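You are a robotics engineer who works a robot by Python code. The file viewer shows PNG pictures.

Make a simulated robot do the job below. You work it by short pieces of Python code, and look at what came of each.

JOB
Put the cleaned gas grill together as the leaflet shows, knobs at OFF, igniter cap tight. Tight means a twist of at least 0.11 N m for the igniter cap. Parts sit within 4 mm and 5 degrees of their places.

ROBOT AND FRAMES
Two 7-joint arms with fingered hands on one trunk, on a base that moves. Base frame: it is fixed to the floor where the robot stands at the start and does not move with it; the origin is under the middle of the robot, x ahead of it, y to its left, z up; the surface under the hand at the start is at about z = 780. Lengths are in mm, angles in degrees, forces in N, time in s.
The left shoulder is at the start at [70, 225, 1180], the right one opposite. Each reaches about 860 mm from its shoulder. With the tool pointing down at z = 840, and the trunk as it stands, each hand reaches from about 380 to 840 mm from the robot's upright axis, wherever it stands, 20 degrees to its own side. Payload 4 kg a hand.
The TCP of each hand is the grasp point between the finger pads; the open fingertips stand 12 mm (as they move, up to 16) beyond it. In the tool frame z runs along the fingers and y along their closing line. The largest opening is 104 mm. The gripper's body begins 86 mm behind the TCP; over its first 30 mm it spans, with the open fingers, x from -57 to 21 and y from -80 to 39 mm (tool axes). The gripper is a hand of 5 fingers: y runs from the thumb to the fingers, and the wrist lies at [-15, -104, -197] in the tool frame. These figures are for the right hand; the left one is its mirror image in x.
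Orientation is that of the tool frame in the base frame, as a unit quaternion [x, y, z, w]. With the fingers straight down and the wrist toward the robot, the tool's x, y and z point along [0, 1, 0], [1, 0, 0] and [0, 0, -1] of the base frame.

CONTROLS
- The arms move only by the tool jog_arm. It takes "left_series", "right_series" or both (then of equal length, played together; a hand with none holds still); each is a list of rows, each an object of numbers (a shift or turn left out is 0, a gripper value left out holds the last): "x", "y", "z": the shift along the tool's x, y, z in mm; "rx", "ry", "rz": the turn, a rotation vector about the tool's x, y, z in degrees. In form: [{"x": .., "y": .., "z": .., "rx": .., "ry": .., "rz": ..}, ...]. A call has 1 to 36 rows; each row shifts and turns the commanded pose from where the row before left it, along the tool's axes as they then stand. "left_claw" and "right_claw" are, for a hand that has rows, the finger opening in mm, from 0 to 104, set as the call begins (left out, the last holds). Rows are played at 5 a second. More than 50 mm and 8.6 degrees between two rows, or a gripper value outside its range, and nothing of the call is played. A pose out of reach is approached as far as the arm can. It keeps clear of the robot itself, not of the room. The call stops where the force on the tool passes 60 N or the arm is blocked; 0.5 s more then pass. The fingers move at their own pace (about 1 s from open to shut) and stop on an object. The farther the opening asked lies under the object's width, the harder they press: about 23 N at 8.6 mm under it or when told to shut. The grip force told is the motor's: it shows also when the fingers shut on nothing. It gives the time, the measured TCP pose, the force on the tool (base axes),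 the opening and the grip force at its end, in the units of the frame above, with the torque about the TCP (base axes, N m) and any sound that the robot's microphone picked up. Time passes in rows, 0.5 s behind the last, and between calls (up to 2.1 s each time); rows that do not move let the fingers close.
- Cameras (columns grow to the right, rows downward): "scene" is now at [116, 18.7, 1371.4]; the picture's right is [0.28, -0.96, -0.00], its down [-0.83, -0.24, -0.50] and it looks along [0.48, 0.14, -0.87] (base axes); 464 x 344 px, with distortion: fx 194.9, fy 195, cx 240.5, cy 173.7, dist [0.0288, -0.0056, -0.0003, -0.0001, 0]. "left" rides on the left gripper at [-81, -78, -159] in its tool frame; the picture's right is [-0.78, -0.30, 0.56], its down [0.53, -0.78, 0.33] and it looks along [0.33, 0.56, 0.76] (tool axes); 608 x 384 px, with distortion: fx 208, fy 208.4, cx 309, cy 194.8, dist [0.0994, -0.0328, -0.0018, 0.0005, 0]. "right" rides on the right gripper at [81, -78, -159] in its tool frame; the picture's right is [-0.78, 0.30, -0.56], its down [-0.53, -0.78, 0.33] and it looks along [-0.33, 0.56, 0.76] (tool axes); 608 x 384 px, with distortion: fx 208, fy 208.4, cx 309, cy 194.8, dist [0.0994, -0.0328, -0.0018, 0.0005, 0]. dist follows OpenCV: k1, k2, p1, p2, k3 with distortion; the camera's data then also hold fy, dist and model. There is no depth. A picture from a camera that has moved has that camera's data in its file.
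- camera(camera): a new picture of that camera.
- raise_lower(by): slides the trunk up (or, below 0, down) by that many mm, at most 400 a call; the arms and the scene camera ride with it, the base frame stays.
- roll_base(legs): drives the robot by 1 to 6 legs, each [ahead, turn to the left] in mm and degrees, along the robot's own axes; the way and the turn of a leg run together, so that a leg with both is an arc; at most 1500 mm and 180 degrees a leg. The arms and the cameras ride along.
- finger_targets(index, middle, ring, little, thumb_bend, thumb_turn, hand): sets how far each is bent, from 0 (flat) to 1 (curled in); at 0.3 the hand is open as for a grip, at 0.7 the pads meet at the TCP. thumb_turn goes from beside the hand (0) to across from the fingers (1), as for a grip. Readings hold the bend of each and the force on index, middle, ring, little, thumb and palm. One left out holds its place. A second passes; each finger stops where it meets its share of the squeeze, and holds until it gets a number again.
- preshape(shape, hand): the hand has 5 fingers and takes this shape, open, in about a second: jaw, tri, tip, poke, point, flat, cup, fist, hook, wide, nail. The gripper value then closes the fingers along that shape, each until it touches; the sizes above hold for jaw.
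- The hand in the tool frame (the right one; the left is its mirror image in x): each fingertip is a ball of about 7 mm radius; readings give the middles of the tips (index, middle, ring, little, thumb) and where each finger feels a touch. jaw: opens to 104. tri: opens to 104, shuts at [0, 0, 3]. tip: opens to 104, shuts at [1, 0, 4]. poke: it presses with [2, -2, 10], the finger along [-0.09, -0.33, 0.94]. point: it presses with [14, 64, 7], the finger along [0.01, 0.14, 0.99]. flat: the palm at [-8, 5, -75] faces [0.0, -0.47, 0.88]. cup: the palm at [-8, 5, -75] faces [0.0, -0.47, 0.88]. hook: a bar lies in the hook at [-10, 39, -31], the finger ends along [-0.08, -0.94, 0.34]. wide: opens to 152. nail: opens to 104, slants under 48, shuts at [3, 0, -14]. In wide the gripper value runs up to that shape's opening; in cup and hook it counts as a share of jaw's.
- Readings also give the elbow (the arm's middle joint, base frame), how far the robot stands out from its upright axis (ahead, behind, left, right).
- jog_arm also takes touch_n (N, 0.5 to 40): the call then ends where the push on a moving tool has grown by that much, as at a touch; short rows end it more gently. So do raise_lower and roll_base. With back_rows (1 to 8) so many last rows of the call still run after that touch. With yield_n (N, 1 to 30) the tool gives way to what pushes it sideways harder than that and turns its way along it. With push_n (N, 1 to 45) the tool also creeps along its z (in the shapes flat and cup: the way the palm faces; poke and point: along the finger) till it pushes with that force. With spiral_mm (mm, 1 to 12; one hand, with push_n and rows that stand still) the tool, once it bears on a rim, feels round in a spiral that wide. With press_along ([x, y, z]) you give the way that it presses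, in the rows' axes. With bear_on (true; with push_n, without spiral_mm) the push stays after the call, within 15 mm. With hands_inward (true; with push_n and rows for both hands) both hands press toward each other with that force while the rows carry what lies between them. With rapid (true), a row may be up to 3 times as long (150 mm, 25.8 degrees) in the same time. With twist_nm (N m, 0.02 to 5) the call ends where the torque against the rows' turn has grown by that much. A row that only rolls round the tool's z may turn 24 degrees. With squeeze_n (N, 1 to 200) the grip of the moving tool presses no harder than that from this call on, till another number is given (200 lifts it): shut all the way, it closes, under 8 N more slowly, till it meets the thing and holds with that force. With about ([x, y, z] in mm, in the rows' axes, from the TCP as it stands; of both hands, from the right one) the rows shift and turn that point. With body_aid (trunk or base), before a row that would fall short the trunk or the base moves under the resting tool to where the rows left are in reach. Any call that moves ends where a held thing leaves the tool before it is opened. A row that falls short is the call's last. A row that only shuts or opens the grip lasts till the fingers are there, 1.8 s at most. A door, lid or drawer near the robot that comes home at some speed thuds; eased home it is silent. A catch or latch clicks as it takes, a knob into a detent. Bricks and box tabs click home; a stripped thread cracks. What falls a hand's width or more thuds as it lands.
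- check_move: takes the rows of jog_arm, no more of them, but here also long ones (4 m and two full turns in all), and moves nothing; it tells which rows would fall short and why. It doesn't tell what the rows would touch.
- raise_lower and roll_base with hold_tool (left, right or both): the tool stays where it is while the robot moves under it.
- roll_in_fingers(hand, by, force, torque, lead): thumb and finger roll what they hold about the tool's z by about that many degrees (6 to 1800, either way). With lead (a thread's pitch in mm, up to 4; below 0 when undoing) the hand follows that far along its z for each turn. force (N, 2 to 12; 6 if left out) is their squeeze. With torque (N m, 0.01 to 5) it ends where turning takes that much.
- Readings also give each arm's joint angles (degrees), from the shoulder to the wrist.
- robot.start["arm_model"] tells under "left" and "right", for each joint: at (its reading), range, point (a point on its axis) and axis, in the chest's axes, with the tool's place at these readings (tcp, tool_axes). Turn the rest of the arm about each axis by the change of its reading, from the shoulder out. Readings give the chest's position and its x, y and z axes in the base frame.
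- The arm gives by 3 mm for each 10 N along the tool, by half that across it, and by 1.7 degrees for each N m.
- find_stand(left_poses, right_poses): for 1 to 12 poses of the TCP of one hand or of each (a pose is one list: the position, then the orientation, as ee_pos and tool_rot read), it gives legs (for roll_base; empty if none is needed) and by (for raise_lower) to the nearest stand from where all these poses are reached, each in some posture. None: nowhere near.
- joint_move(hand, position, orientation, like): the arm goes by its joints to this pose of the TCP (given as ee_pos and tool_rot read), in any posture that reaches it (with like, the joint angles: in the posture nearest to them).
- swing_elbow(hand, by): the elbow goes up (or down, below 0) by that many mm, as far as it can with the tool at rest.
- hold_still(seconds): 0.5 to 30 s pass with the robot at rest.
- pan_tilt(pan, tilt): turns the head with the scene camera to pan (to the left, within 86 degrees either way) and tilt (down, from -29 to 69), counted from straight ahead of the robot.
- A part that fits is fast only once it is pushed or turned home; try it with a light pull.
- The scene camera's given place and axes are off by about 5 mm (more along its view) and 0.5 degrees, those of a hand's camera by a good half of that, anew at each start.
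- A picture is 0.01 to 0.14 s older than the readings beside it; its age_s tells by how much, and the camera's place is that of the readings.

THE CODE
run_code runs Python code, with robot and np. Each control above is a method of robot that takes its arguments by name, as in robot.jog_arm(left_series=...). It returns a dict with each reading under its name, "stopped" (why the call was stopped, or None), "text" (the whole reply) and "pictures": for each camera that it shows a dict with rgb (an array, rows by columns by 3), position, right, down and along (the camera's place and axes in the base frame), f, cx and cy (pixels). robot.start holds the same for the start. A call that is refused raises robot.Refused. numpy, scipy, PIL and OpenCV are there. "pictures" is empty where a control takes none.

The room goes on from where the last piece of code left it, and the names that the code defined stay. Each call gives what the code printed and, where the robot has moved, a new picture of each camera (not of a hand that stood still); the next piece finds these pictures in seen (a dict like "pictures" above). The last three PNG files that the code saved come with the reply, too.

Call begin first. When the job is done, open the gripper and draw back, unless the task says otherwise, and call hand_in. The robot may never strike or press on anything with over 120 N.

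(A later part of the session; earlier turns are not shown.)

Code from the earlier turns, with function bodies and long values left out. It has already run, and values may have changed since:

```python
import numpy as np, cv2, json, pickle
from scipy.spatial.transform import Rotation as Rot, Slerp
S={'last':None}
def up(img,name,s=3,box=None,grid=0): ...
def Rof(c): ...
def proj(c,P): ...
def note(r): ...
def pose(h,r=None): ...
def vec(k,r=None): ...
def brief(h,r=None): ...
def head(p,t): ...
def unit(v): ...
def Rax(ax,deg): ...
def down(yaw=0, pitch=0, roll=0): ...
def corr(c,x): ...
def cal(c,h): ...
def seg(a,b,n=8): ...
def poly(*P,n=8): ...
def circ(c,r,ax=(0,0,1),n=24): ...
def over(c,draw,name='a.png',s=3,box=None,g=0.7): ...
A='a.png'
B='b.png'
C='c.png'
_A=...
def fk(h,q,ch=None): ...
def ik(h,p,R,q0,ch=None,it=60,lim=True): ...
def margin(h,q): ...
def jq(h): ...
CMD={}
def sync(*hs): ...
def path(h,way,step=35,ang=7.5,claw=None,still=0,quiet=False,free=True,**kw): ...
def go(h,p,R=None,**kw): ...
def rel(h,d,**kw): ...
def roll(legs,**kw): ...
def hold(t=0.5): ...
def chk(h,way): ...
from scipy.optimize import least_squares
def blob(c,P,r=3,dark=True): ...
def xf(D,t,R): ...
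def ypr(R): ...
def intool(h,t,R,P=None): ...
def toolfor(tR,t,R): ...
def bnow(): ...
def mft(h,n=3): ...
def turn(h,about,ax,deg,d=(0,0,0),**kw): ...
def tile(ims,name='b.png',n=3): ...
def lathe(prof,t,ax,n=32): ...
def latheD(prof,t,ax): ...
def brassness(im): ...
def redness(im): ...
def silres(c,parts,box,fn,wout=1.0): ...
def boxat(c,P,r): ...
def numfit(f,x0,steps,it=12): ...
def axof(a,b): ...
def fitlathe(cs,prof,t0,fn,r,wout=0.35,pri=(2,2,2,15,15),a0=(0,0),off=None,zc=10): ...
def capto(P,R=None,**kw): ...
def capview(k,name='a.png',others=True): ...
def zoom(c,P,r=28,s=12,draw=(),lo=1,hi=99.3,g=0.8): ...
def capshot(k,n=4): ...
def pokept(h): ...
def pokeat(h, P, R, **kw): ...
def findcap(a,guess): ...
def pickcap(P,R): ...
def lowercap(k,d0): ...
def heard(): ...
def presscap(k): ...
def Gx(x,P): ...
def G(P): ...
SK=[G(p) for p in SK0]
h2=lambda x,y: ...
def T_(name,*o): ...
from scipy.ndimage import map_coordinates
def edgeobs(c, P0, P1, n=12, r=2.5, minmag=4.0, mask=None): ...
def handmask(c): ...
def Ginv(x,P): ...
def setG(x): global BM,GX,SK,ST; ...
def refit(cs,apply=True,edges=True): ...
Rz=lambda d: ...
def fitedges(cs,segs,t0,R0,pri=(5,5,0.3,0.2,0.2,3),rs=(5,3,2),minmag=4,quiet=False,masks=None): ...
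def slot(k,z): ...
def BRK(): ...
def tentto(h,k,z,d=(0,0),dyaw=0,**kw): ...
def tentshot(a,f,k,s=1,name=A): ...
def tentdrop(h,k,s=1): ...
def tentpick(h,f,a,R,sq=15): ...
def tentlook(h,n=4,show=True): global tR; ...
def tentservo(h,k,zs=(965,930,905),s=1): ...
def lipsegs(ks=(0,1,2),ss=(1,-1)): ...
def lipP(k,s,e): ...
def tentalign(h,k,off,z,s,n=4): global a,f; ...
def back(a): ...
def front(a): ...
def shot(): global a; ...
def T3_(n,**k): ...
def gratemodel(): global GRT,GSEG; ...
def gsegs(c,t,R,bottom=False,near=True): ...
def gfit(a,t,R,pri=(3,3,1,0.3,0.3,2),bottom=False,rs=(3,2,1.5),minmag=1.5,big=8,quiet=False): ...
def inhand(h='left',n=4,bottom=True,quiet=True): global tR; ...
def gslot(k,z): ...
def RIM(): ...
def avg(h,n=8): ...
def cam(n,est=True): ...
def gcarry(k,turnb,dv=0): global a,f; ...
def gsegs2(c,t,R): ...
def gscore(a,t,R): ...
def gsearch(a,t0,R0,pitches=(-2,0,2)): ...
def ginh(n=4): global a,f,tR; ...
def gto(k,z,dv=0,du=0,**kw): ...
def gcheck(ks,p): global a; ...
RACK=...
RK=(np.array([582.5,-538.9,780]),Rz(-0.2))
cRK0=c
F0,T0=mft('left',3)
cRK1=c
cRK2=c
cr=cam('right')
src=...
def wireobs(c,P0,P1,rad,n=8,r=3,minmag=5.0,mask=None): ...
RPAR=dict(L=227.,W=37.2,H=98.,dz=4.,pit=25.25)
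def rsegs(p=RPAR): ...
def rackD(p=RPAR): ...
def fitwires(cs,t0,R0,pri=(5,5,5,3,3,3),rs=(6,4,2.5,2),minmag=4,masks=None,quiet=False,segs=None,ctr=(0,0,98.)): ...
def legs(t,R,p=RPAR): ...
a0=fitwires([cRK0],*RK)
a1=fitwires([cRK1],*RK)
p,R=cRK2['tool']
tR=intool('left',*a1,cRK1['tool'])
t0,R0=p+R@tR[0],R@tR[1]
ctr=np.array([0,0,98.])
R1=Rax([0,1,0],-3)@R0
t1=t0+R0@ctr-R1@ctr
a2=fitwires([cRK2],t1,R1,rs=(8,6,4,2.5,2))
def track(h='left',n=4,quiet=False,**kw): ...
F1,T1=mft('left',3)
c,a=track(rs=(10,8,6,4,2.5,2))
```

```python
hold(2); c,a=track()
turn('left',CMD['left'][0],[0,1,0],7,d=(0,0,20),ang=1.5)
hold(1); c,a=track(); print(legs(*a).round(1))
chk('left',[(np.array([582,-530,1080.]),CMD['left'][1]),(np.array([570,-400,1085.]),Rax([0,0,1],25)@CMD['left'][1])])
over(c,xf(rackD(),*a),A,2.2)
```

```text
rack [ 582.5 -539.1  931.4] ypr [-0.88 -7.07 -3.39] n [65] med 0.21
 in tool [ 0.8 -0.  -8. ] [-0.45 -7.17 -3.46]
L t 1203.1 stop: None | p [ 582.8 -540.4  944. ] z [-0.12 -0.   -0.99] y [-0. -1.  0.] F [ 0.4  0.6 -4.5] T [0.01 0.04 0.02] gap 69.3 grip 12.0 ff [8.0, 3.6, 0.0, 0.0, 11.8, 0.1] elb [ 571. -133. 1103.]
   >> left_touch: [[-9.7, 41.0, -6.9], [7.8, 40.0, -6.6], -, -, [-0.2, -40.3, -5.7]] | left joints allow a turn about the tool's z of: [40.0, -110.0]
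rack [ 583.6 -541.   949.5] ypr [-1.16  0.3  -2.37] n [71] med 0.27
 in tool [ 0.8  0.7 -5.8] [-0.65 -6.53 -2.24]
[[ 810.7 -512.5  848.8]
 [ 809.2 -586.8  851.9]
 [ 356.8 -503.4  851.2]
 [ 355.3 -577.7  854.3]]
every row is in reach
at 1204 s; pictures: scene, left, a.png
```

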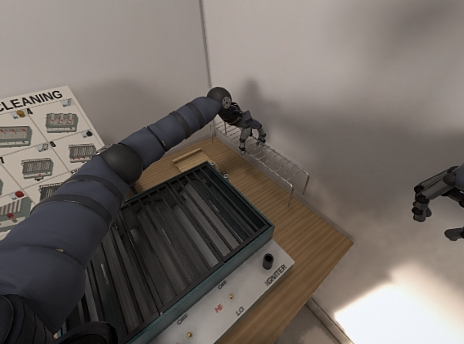

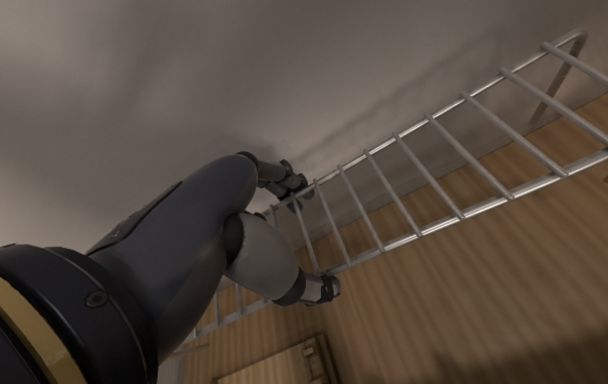

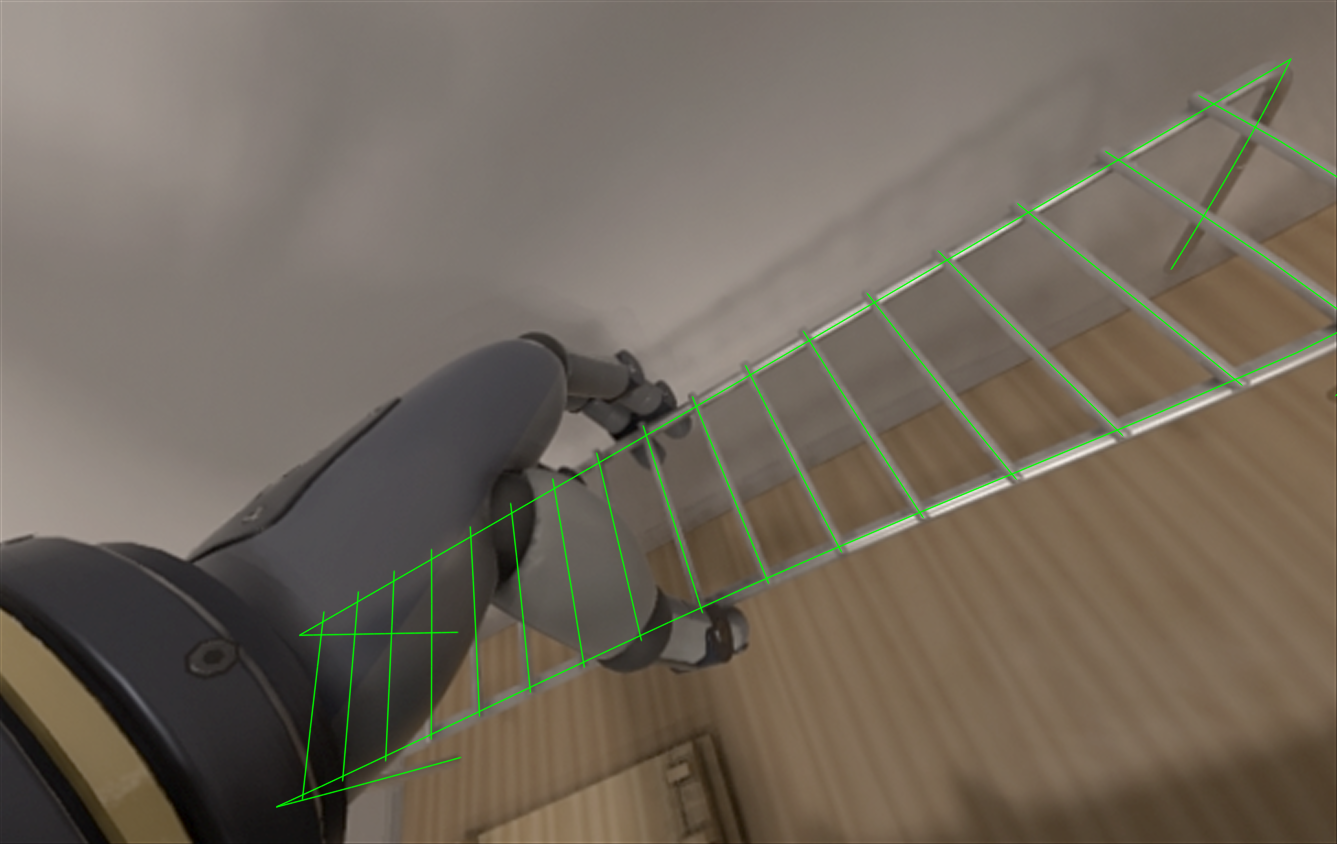

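```python
R0=CMD['left'][1]
go('left',[582,-532,1095],R0,step=15,quiet=True)
way=[(np.array([560,-470,1098.]),Rax([0,0,1],8)@R0),(np.array([500,-310,1098.]),Rax([0,0,1],45)@R0)]
chk('left',way)
c,a=track(); print(legs(*a).round(1))
path('left',way,step=15,ang=3)
hold(0.5); c,a=track(); print(legs(*a).round(1))
over(c,xf(rackD(),*a),A,2.2)
```

```text
every row is in reach
rack [ 583.6 -532.6 1099.3] ypr [-0.76  0.09 -2.08] n [67] med 0.33
 in tool [ 0.6  0.5 -6.1] [-0.35 -6.84 -2.03]
[[ 810.9 -502.   999.6]
 [ 809.9 -576.4 1002.3]
 [ 357.  -496.  1000.3]
 [ 356.  -570.3 1003. ]]
L t 1210.6 stop: None | p [ 498.6 -310.2 1098.7] z [-0.09 -0.09 -0.99] y [ 0.71 -0.71 -0.  ] F [ 0.1 -0.  -3.8] T [0.01 0.03 0.02] gap 69.1 grip 12.2 ff [8.0, 3.0, 0.0, 0.0, 11.3, 0.0] elb [ 628.   21. 1175.]
   >> left_touch: [[-10.3, 40.7, -7.3], [8.3, 40.6, -7.8], -, -, [-1.3, -39.0, -4.9]] | left joints allow a turn about the tool's z of: [230.0, -130.0]
rack [ 499.4 -310.2 1105. ] ypr [44.2  -0.23 -2.74] n [73] med 0.26
 in tool [ 0.5  0.6 -6.7] [-0.36 -7.47 -2.65]
[[ 639.8 -128.4 1006.2]
 [ 691.6 -181.6 1009.7]
 [ 314.3 -444.9 1004.4]
 [ 366.1 -498.1 1008. ]]
at 1211 s; pictures: scene, left, a.png
```

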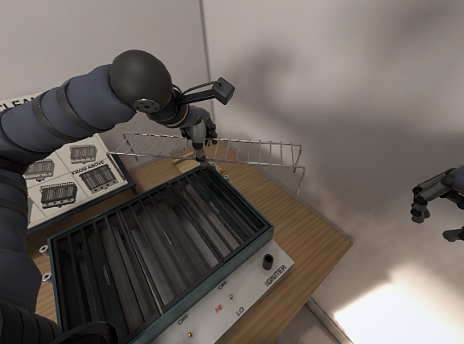

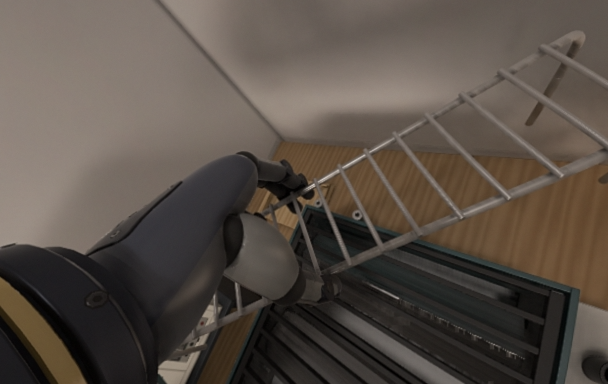

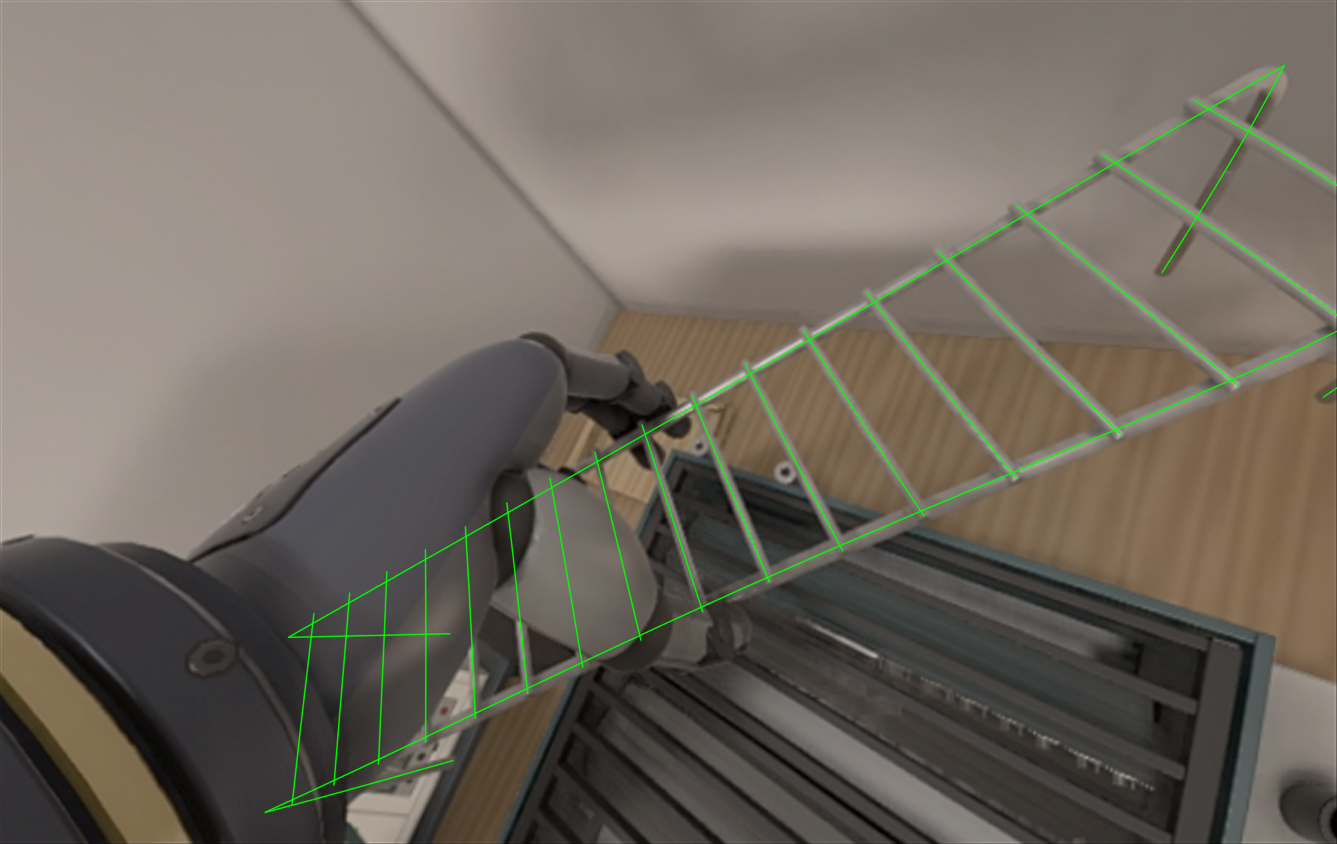

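```python
roll([[-65,0],[0,45]])
brief('left'); brief('right')
c,a=track(); print(legs(*a).round(1))
print(jq('left'))
ctr=np.array([0,0,98.])
SC=np.mean(SK,0); print(SC)
Rg=Rax([0,0,1],90-1.15)
pT,RT=toolfor(S['rk'],SC+[0,0,35],Rg); print(pT,RT)
chk('left',[(pT+[0,0,15],RT),(pT-[0,0,75],RT)])
cs=head(-8,45); up(cs,A,2.5)
```

```text
base [ 39.74  15.42 -10.3 ] None chest z 1179.3 ['left_touch: [[-10.0, 41.3, -7.4], [9.1, 40.0, -8.3], -, -, [-1.4, -39.6, -5.5]]'] elbows [ 385.  448. 1177.] [ 110. -545. 1139.]
L t 1214.5 stop: None | p [ 530.8  123.2 1097.4] z [-0.   -0.12 -0.99] y [ 1.  0. -0.] F [ 0.4 -0.4 -4. ] T [ 0.   -0.08 -0.01] gap 68.7 grip 12.0 ff [8.3, 2.5, 0.1, 0.0, 11.0, 0.1] elb [ 385.  448. 1177.]
   >> left_touch: [[-10.0, 41.3, -7.4], [9.1, 40.0, -8.3], -, -, [-1.4, -39.6, -5.5]]
R t 1214.5 stop: None | p [ 361.6 -280.8 1115.2] z [-0. -0. -1.] y [ 0.82  0.58 -0.  ] F [-0.3  0.3  0.1] T [-0.03 -0.02 -0.01] gap 23.0 grip 0.1 ff [0.0, 0.1, 0.0, 0.0, 0.1, 0.0] elb [ 110. -545. 1139.]
   >> left_touch: [[-10.0, 41.3, -7.4], [9.1, 40.0, -8.3], -, -, [-1.4, -39.6, -5.5]]
rack [ 531.   124.1 1105.6] ypr [89.54  0.28 -2.84] n [73] med 0.35
 in tool [ 0.9  0.1 -8.1] [-0.25 -6.85 -2.84]
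[[ 500.5  350.8 1004.8]
 [ 574.8  350.3 1008.4]
 [ 496.9 -103.1 1007. ]
 [ 571.2 -103.7 1010.6]]
[ 86.5  56.  -61.5 129.1  68.6 -98.7  78.3]
[ 563.53 -146.57  952.3 ]
[ 563.   -148.39 1077.33] [[ 0.01  1.   -0.05]
 [ 0.99 -0.02 -0.12]
 [-0.12 -0.05 -0.99]]
every row is in reach
at 1216 s; pictures: scene, right, left, a.png
```

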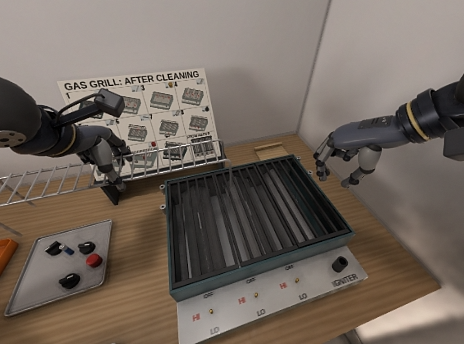

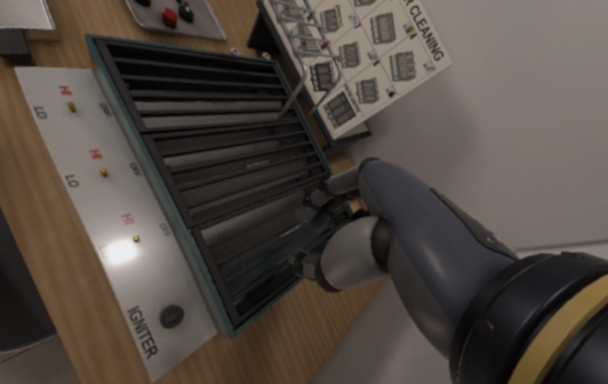

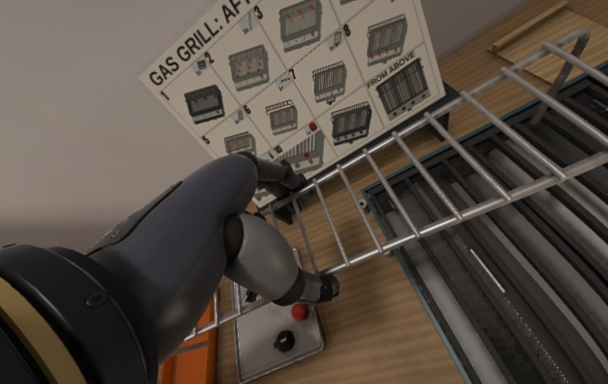

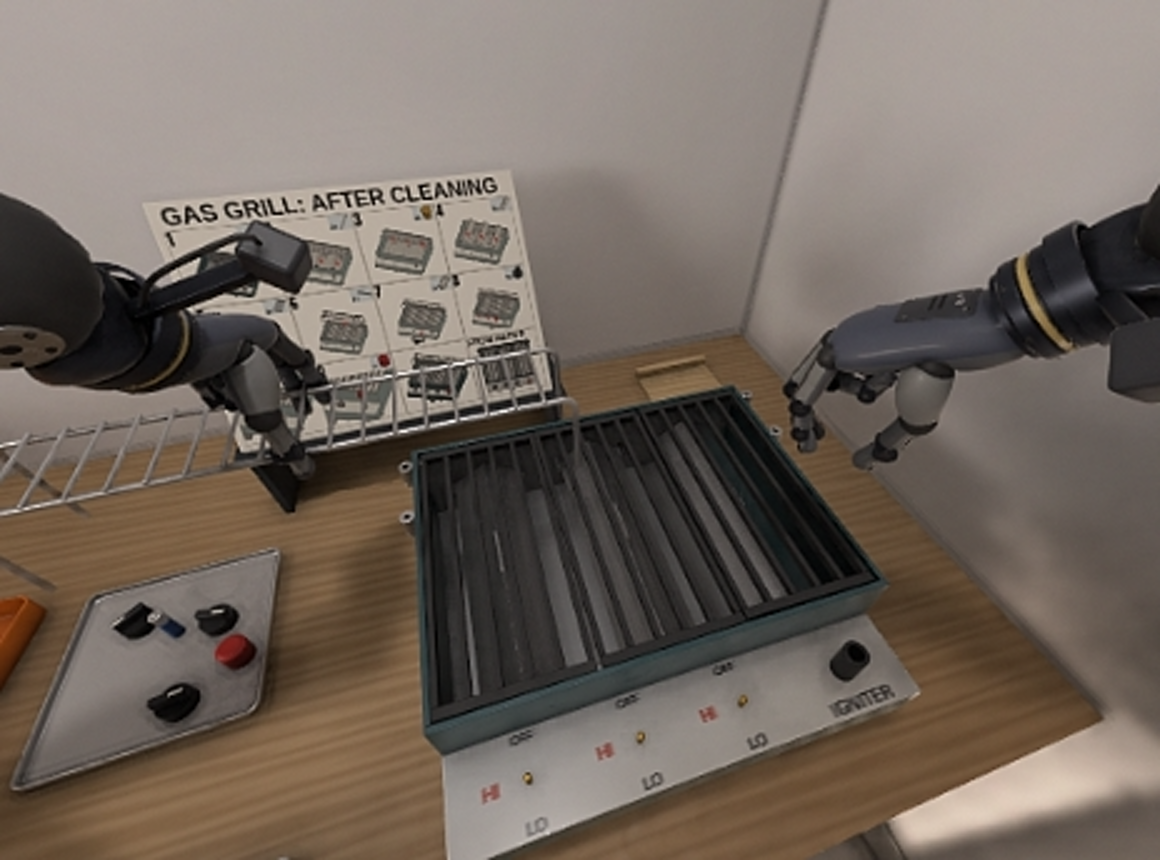

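```python
note(robot.swing_elbow(hand='right',by=-40)); sync('right'); print(vec('right_elbow'))
pT,RT=toolfor(S['rk'],SC+[0,0,45],Rg)
go('left',pT,RT,step=15,ang=2)
hold(0.5); c,a=track(); print(legs(*a).round(1))
cl=c; cr=avg('right',4); cs=avg('scene',4)
D=xf(rackD(),*a)+[circ(s,9) for s in SK]
over(cl,D,A,2.2); over(cr,D,B,2.2); over(cs,D,C,4,box=(100,60,400,260))
```

```text
[ 141.46 -528.62 1096.9 ]
L t 1221.2 stop: None | p [ 562.4 -148.4 1088.5] z [-0.05 -0.12 -0.99] y [ 1.   -0.02 -0.04] F [ 0.   0.1 -3.5] T [-0.01 -0.02  0.  ] gap 70.2 grip 12.7 ff [8.6, 2.6, 0.0, 0.0, 11.1, 0.2] elb [ 469.  191. 1208.]
   >> left_touch: [[-8.9, 40.3, -6.7], [8.3, 41.4, -7.9], -, -, [0.6, -39.2, -5.1]] | left joints allow a turn about the tool's z of: [160.0, -80.0]
rack [ 565.  -146.6 1093.8] ypr [87.55 -0.6  -1.98] n [68] med 0.62
 in tool [ 1.6  1.9 -6. ] [-1.24 -7.54 -4.31]
[[ 541.    82.7  996.9]
 [ 615.3   79.4  999.5]
 [ 521.6 -370.9  992.2]
 [ 595.8 -374.1  994.8]]
at 1222 s; pictures: scene, left, a.png, b.png, c.png
```

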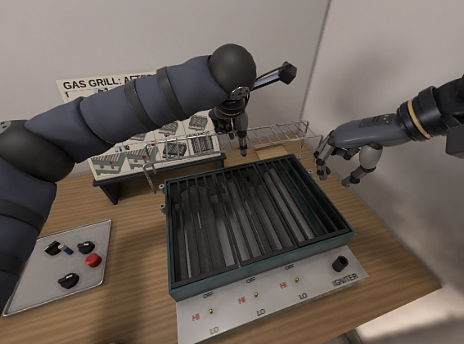

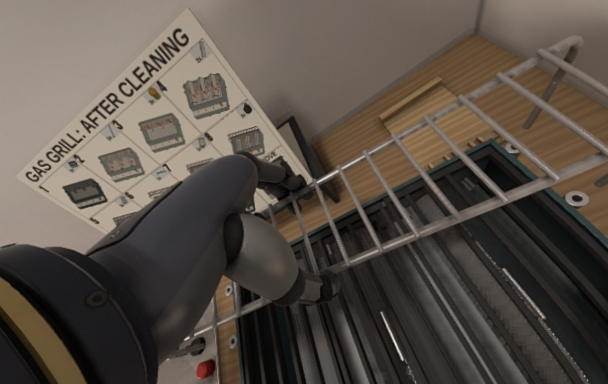

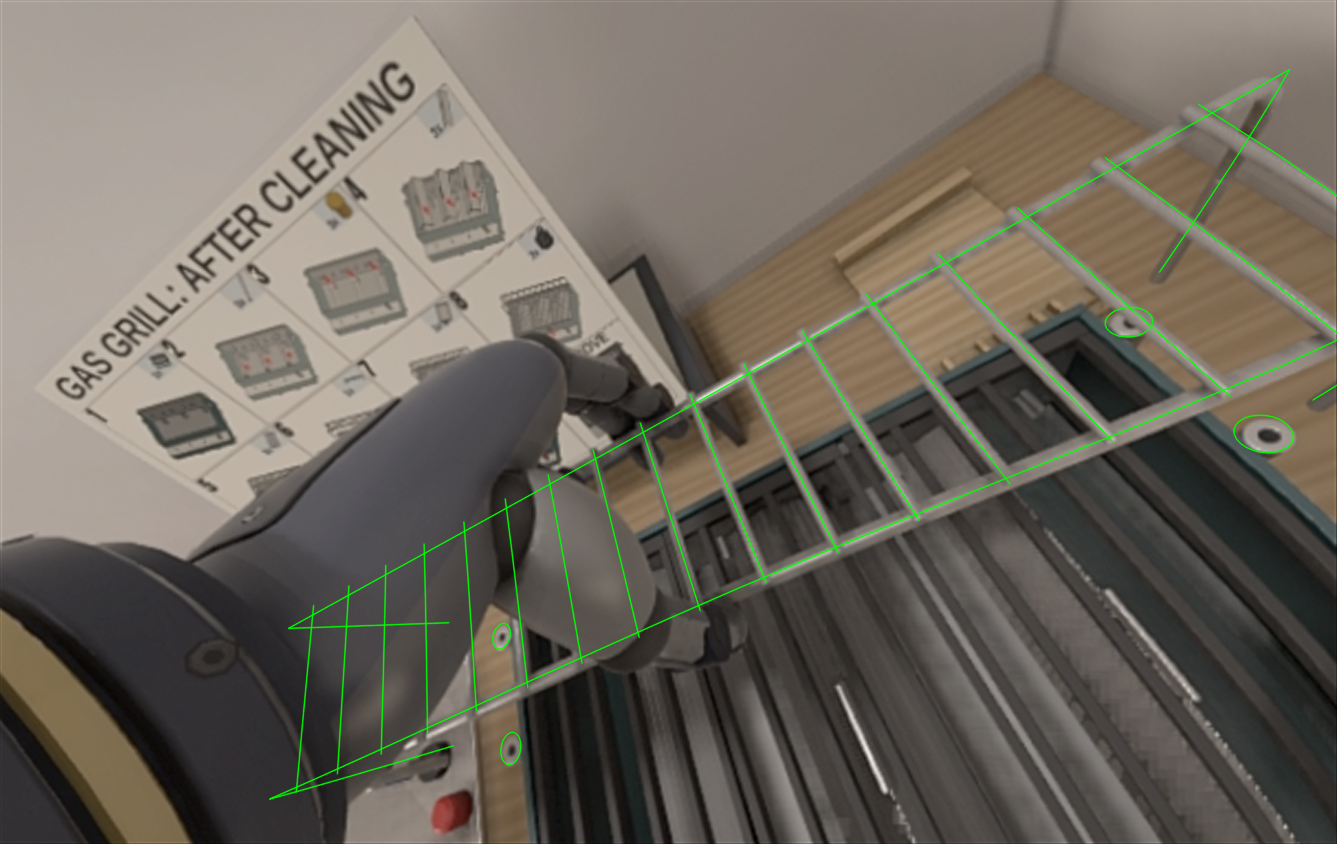

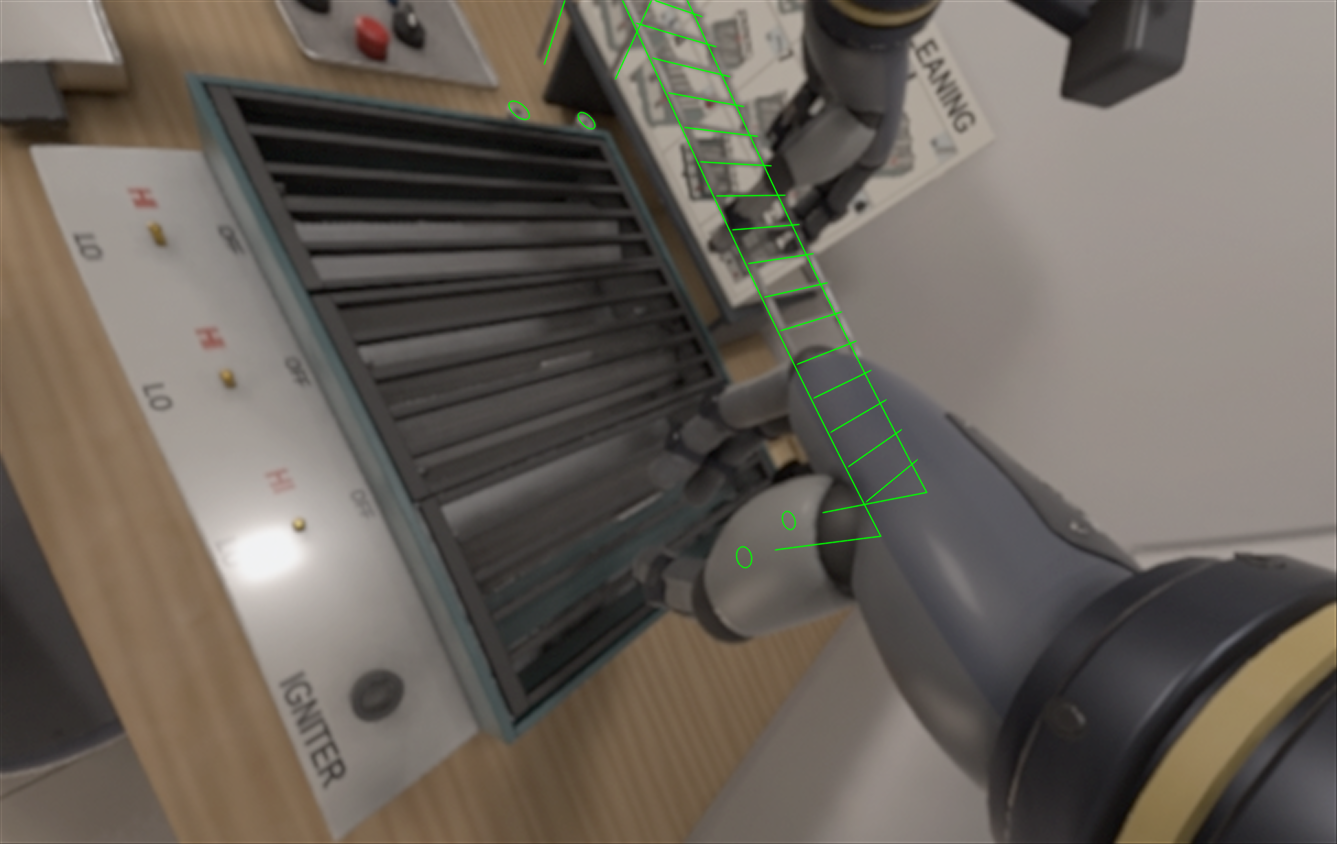

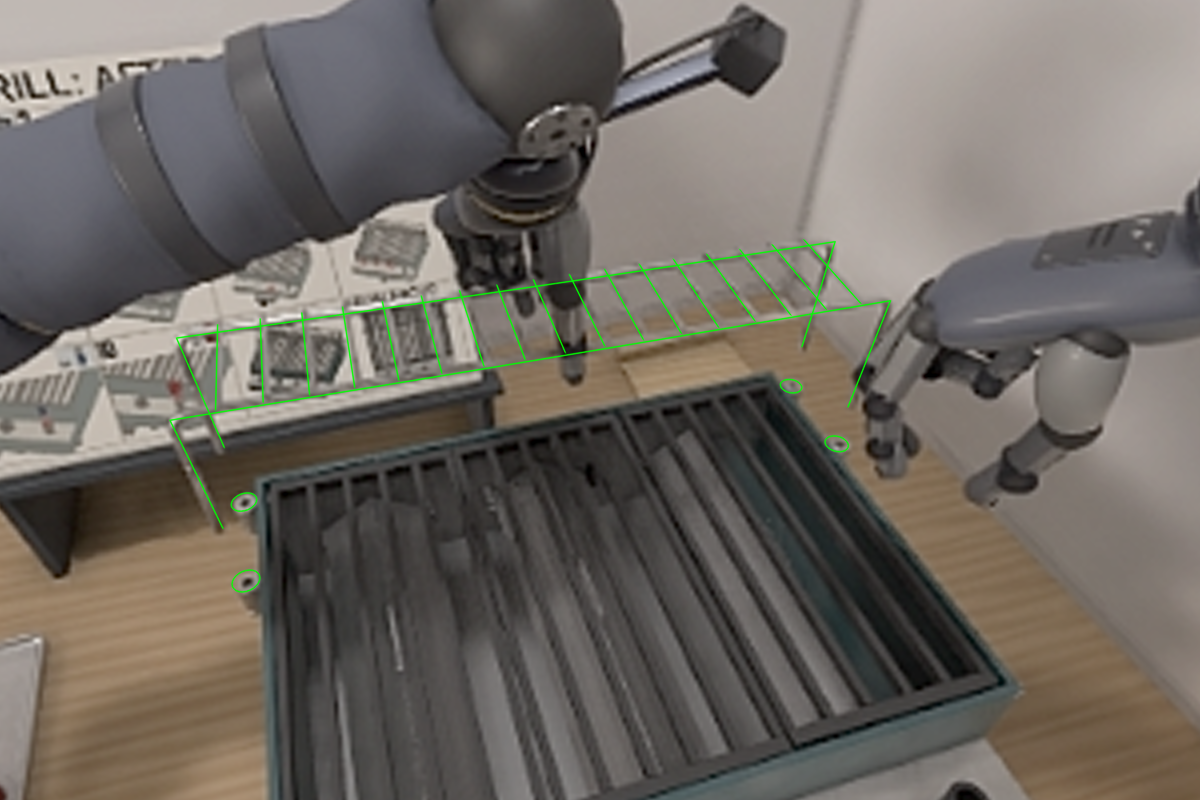

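```python
a=fitwires([cl],*a,rs=(8,6,5,4,3,2.5,2)); print(legs(*a).round(1))
c,a=track(rs=(8,6,5,4,3,2.5,2)); print(legs(*a).round(1))
def camfor(h,p,R):
    c=cal(dict(robot.start['pictures'][h]),h); p0,R0=pose(h,robot.start); t=R0.T@(c['position']-p0); Q=R0.T@Rof(c)
    c=dict(c); c['position']=np.array(p,float)+R@t; c['right'],c['down'],c['along']=(R@Q).T; c['hand']=h; return c
def visible(c,P,m=12):
    q=proj(c,P); H,W=c['rgb'].shape[:2]
    if not(m<q[0]<W-m and m<q[1]<H-m): return False
    return not cv2.dilate(handmask(c),np.ones((15,15),np.uint8))[int(q[1]),int(q[0])]
q0=jq('right'); print(q0,_A['right']['rg'].T)
res=[]
for u in (340,380,420):
  for v in (-420,-380,-340,-300):
    for z in (1020,1060):
      for yaw in (-20,0,15,30):
        for pit in (0,15,30):
            p=np.array([u,v,z],float);R=down(yaw,pit); c_=camfor('right',p,R)
            vis=[visible(c_,s+[0,0,dz]) for s in SK for dz in(0,25)]
            if all(vis[2:4]) and all(vis[6:8]):
                q,ok=ik('right',p,R,q0)
                if ok:
                    P=fk('right',q)[2]; res.append((np.linalg.norm(c_['position']-SK[1]),u,v,z,yaw,pit,all(vis),margin('right',q).min().round(),P[3].round(),proj(c_,SK[1]).round()))
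res.sort(key=lambda r:r[0])
for r in [r for r in res if r[7]>8 and r[8][1]>-540][:25]: print(r)
over(c,xf(rackD(),*a),A,2.2)
```

```text
rack [ 563.9 -146.5 1095.6] ypr [88.03 -1.58 -0.24] n [68] med 0.29
[[ 535.    84.3 1003.7]
 [ 609.4   81.7 1004. ]
 [ 519.4 -369.3  991.2]
 [ 593.8 -371.8  991.5]]
rack [ 563.9 -146.5 1095.4] ypr [88.02 -1.55 -0.25] n [69] med 0.3
 in tool [ 1.5  0.8 -7.6] [-0.73 -8.47 -2.64]
[[ 535.1   84.2 1003.4]
 [ 609.5   81.6 1003.8]
 [ 519.4 -369.3  991.2]
 [ 593.8 -371.9  991.5]]
[ 52.9  62.5 -12.5 133.1  96.8 -97.3  15.5] [[ -66.  -23. -147.    2. -164. -115. -172.]
 [ 170.  147.  147.  144.  164.  115.  172.]]
(np.float64(285.97612835962644), 420, -380, 1020, -20, 0, False, np.float64(10.0), array([  96., -536., 1091.]), array([275., 168.]))
(np.float64(297.9994025000896), 420, -420, 1020, 0, 15, False, np.float64(12.0), array([  23., -496., 1003.]), array([260., 180.]))
(np.float64(316.5068335851447), 380, -420, 1020, 0, 0, False, np.float64(13.0), array([  27., -522., 1052.]), array([284., 142.]))
(np.float64(318.6340700868268), 420, -380, 1060, -20, 0, False, np.float64(12.0), array([ 116., -537., 1102.]), array([263., 180.]))
(np.float64(326.40481311064707), 420, -420, 1060, 0, 15, False, np.float64(12.0), array([  30., -518., 1042.]), array([247., 195.]))
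(np.float64(328.06580175572816), 380, -420, 1020, 15, 0, False, np.float64(18.0), array([  27., -522., 1052.]), array([306., 155.]))
(np.float64(346.29741600917237), 380, -420, 1060, 0, 0, False, np.float64(15.0), array([  30., -537., 1097.]), array([272., 155.]))
(np.float64(357.9964540923575), 340, -420, 1020, 15, 0, False, np.float64(13.0), array([  24., -494.,  999.]), array([318., 142.]))
(np.float64(372.76569375775586), 340, -420, 1060, 0, 0, False, np.float64(10.0), array([  35., -515., 1034.]), array([281., 139.]))
(np.float64(384.5865127266383), 340, -420, 1060, 15, 0, False, np.float64(15.0), array([  33., -515., 1034.]), array([305., 154.]))
at 1222 s; pictures: a.png
```

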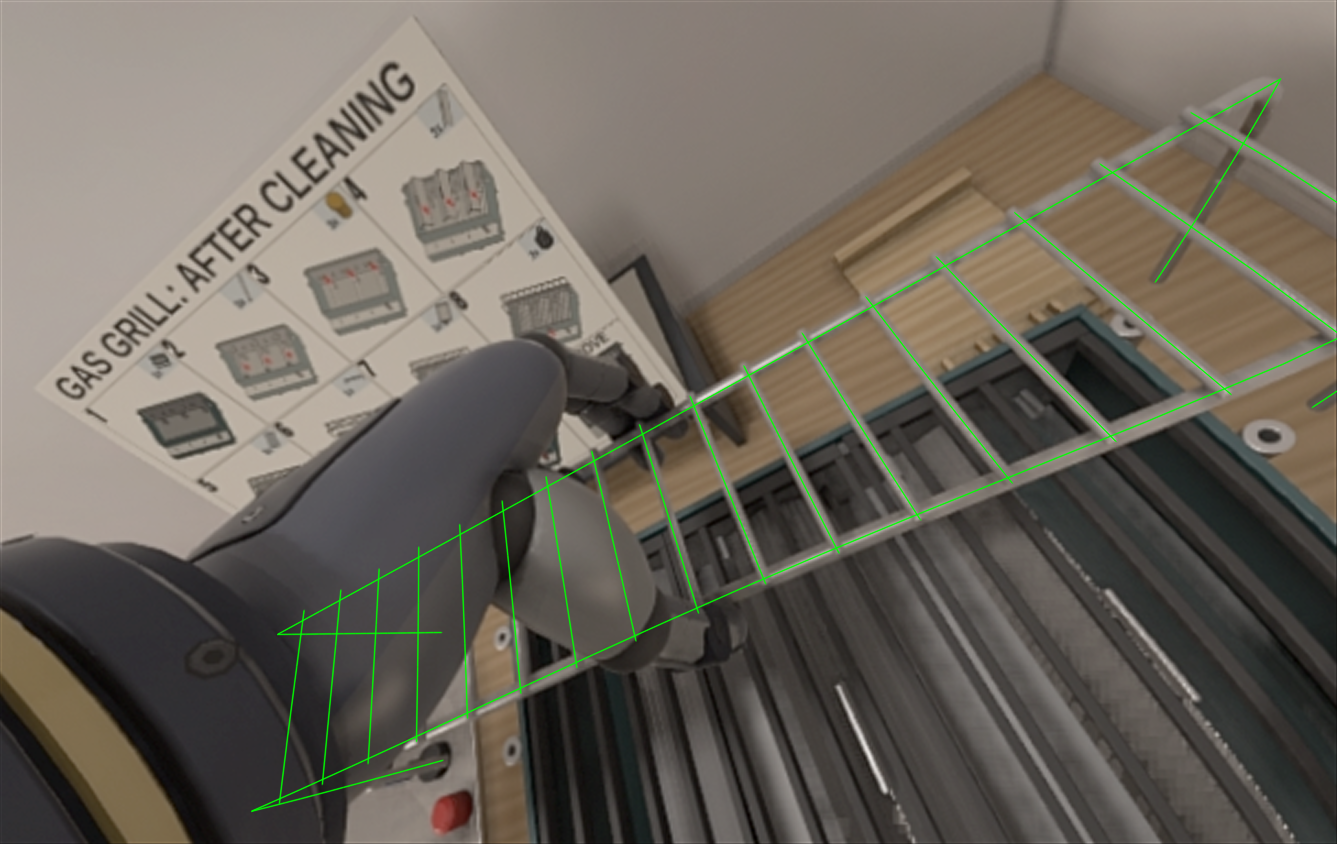

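```python
way=[(np.array([385,-350,1075.]),down(15,5)),(np.array([400,-425,1025.]),down(0,8))]
chk('right',way)
for p,R in way: go('right',p,R,step=20,ang=4,touch_n=6)
hold(0.5)
cl,a=track(); cr=avg('right',4); cs=avg('scene',4)
D=xf(rackD(),*a)+[circ(s,9) for s in SK]
over(cr,D,B,2.2); over(cr,[],C,8,box=(220,90,360,220))
```

```text
every row is in reach
R t 1226.2 stop: None | p [ 382.7 -350.3 1073.6] z [ 0.08  0.03 -1.  ] y [0.96 0.26 0.09] F [ 0.4  0.8 -0.2] T [0.   0.   0.03] gap 23.0 grip 0.1 ff [0.0, 0.1, 0.1, 0.0, 0.0, 0.1] elb [  59. -534. 1082.]
   >> left_touch: [[-9.8, 42.1, -7.6], [9.8, 41.1, -8.2], -, -, [-0.4, -39.0, -5.9]] | right joints allow a turn about the tool's z of: [60.0, -200.0]
R t 1230.4 stop: None | p [ 400.2 -425.6 1024.6] z [ 0.14 -0.01 -0.99] y [0.99 0.   0.14] F [ 0.1  0.7 -0.2] T [0. 0. 0.] gap 23.0 grip 0.0 ff [0.0, 0.1, 0.0, 0.0, 0.1, 0.0] elb [  31. -505. 1017.]
   >> left_touch: [[-9.2, 41.6, -7.8], [8.2, 41.7, -9.9], -, -, [-0.4, -39.7, -5.5]] | right joints allow a turn about the tool's z of: [60.0, -200.0]
rack [ 563.6 -146.8 1096.1] ypr [87.75 -1.48 -0.43] n [65] med 0.26
 in tool [ 1.1  0.5 -8.2] [-1.   -8.4  -2.79]
at 1231 s; pictures: scene, right, left, b.png, c.png
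```

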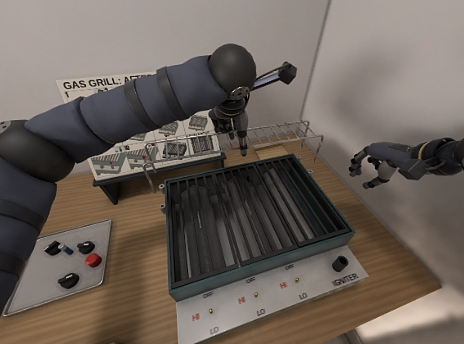

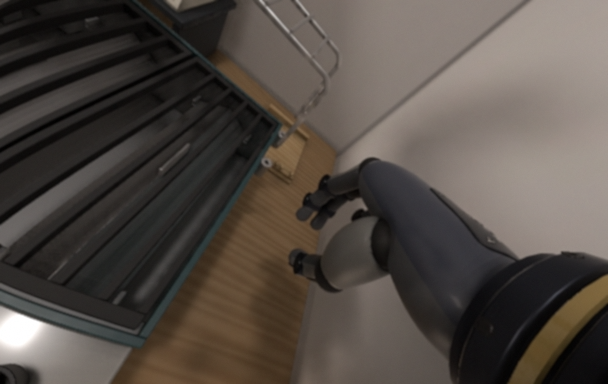

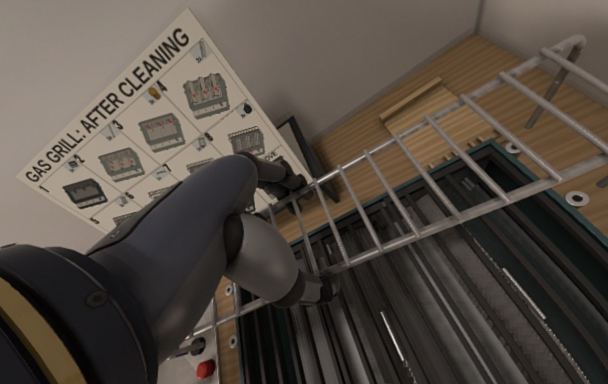

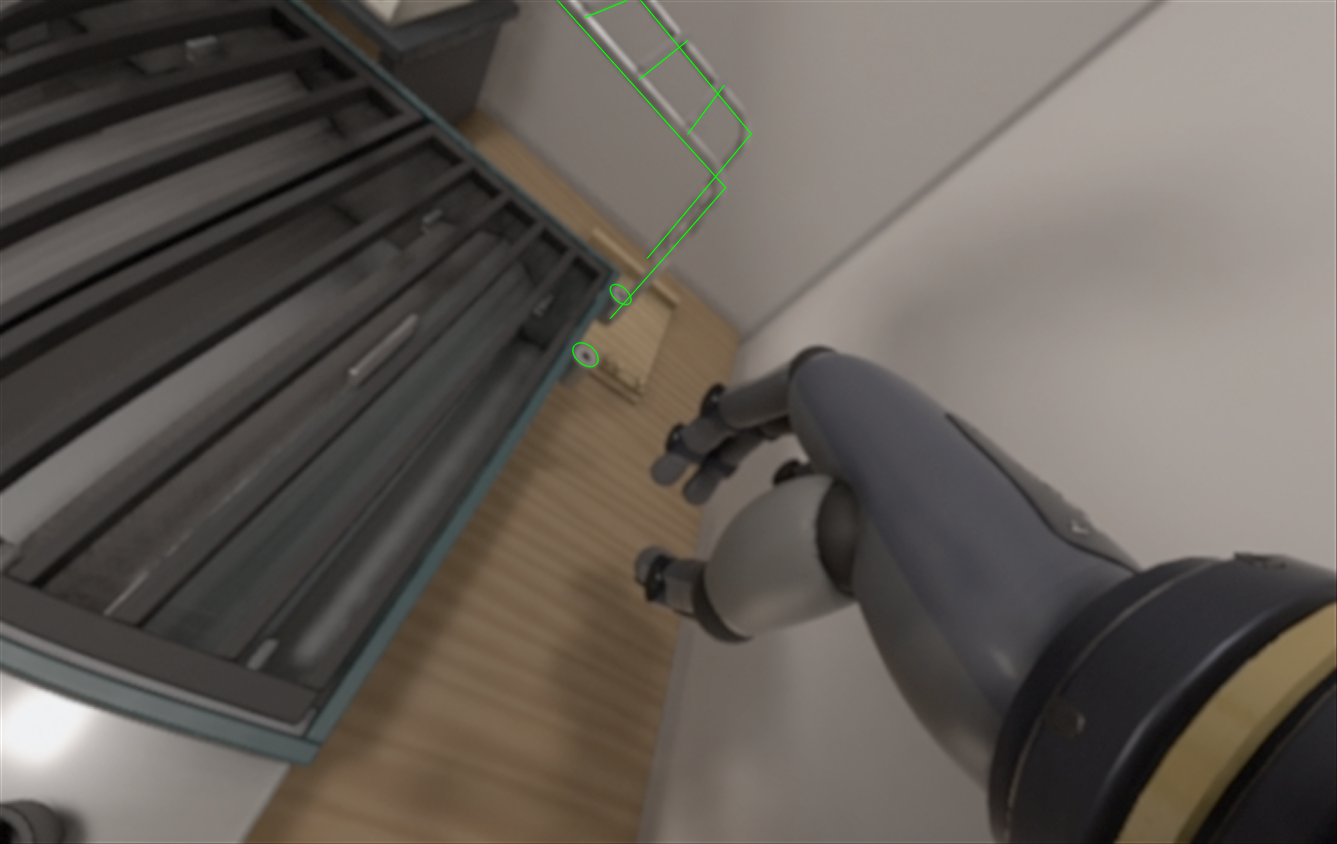

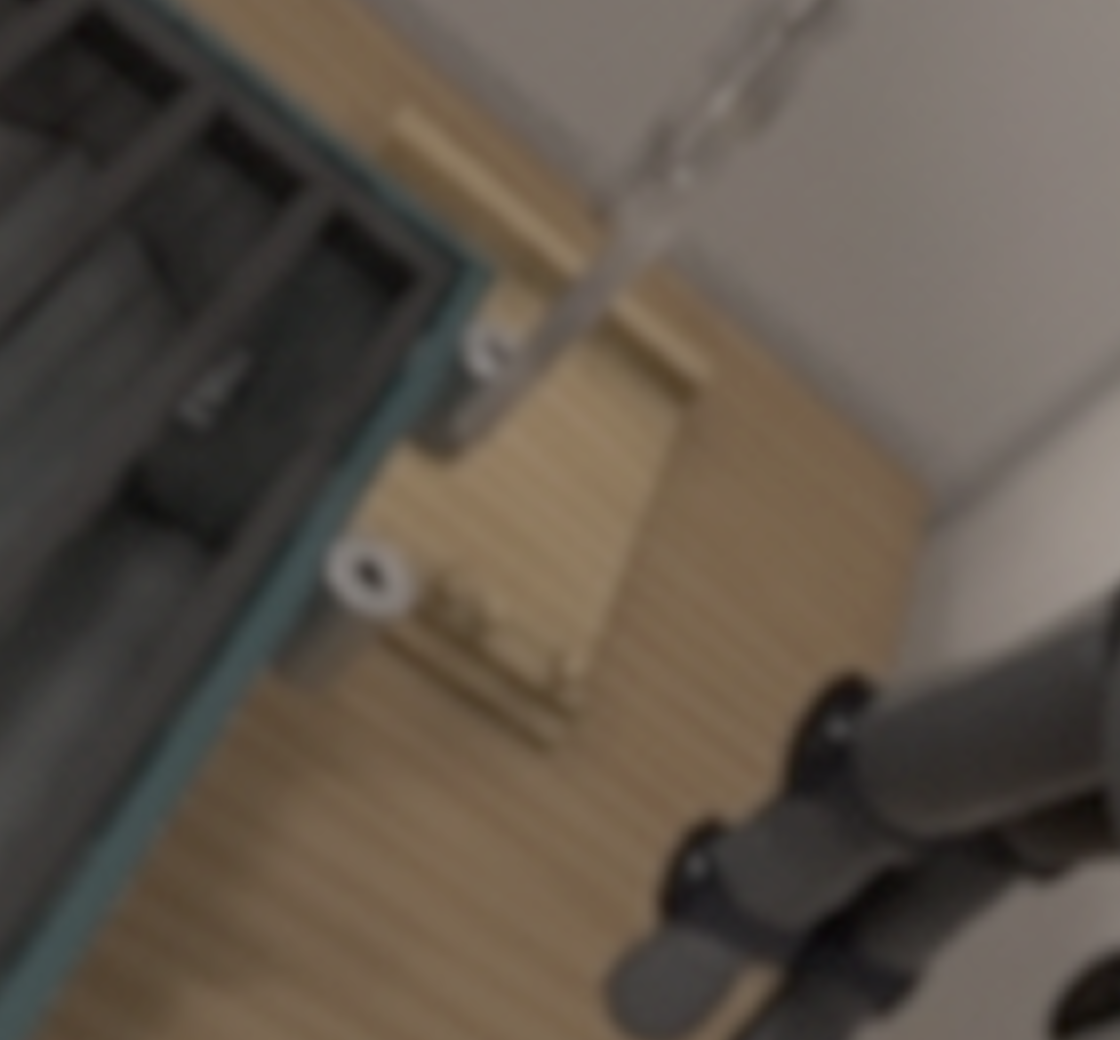

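```python
def anch(c,pts,r=2):
    # rotate the camera slightly so the given sockets project onto their dark holes
    obs=[(P,blob(c,P,r)) for P in pts]
    def f(x): return np.r_[np.concatenate([proj(corr(c,x),P)-uv for P,uv in obs]),x[:3]/1.0*0.3,x[3:]/0.3*0.3]
    x=least_squares(f,np.zeros(6)).x; print('  anch',c.get('hand'),x.round(2),f(x)[:-6].round(1)); return corr(c,x)
turn('left',np.array([557,-372,990.]),[0,0,1],1.0,d=(1.5,-1.5,-26),step=6)
hold(1)
cl,a=track(); print(legs(*a).round(1)); cr=avg('right',6); cs=avg('scene',4)
D=[circ(s,9) for s in SK]+[[s] for s in SK]+xf(rackD()[:2],*a)
tile([zoom(cl,SK[3]+[0,0,6],22,10),zoom(cl,SK[1]+[0,0,6],22,10),zoom(cr,SK[1]+[30,0,6],22,10),zoom(cl,SK[3]+[0,0,6],22,10,D),zoom(cl,SK[1]+[0,0,6],22,10,D),zoom(cr,SK[1]+[30,0,6],22,10,D)],B)
over(cl,D,A,2.2)
```

```text
L t 1232.1 stop: None | p [ 560.1 -149.6 1063.9] z [-0.05 -0.12 -0.99] y [ 1.   -0.   -0.05] F [ 0.4  0.1 -3.9] T [ 0.01 -0.    0.02] gap 65.8 grip 12.1 ff [8.8, 2.6, 0.1, 0.0, 11.0, 0.1] elb [ 472.  193. 1195.]
   >> left_touch: [[-9.6, 41.3, -8.4], [8.5, 39.8, -9.1], -, -, [-0.5, -39.0, -6.1]] | left joints allow a turn about the tool's z of: [170.0, -80.0]
rack [ 560.4 -148.5 1071.9] ypr [89.5  -1.28 -0.16] n [74] med 0.27
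 in tool [ 0.7  0.3 -8.6] [-0.38 -8.2  -2.75]
[[ 525.4   80.9  978.9]
 [ 599.8   80.3  979.1]
 [ 521.5 -373.   968.8]
 [ 595.9 -373.6  969. ]]
at 1233 s; pictures: scene, left, b.png, a.png
```

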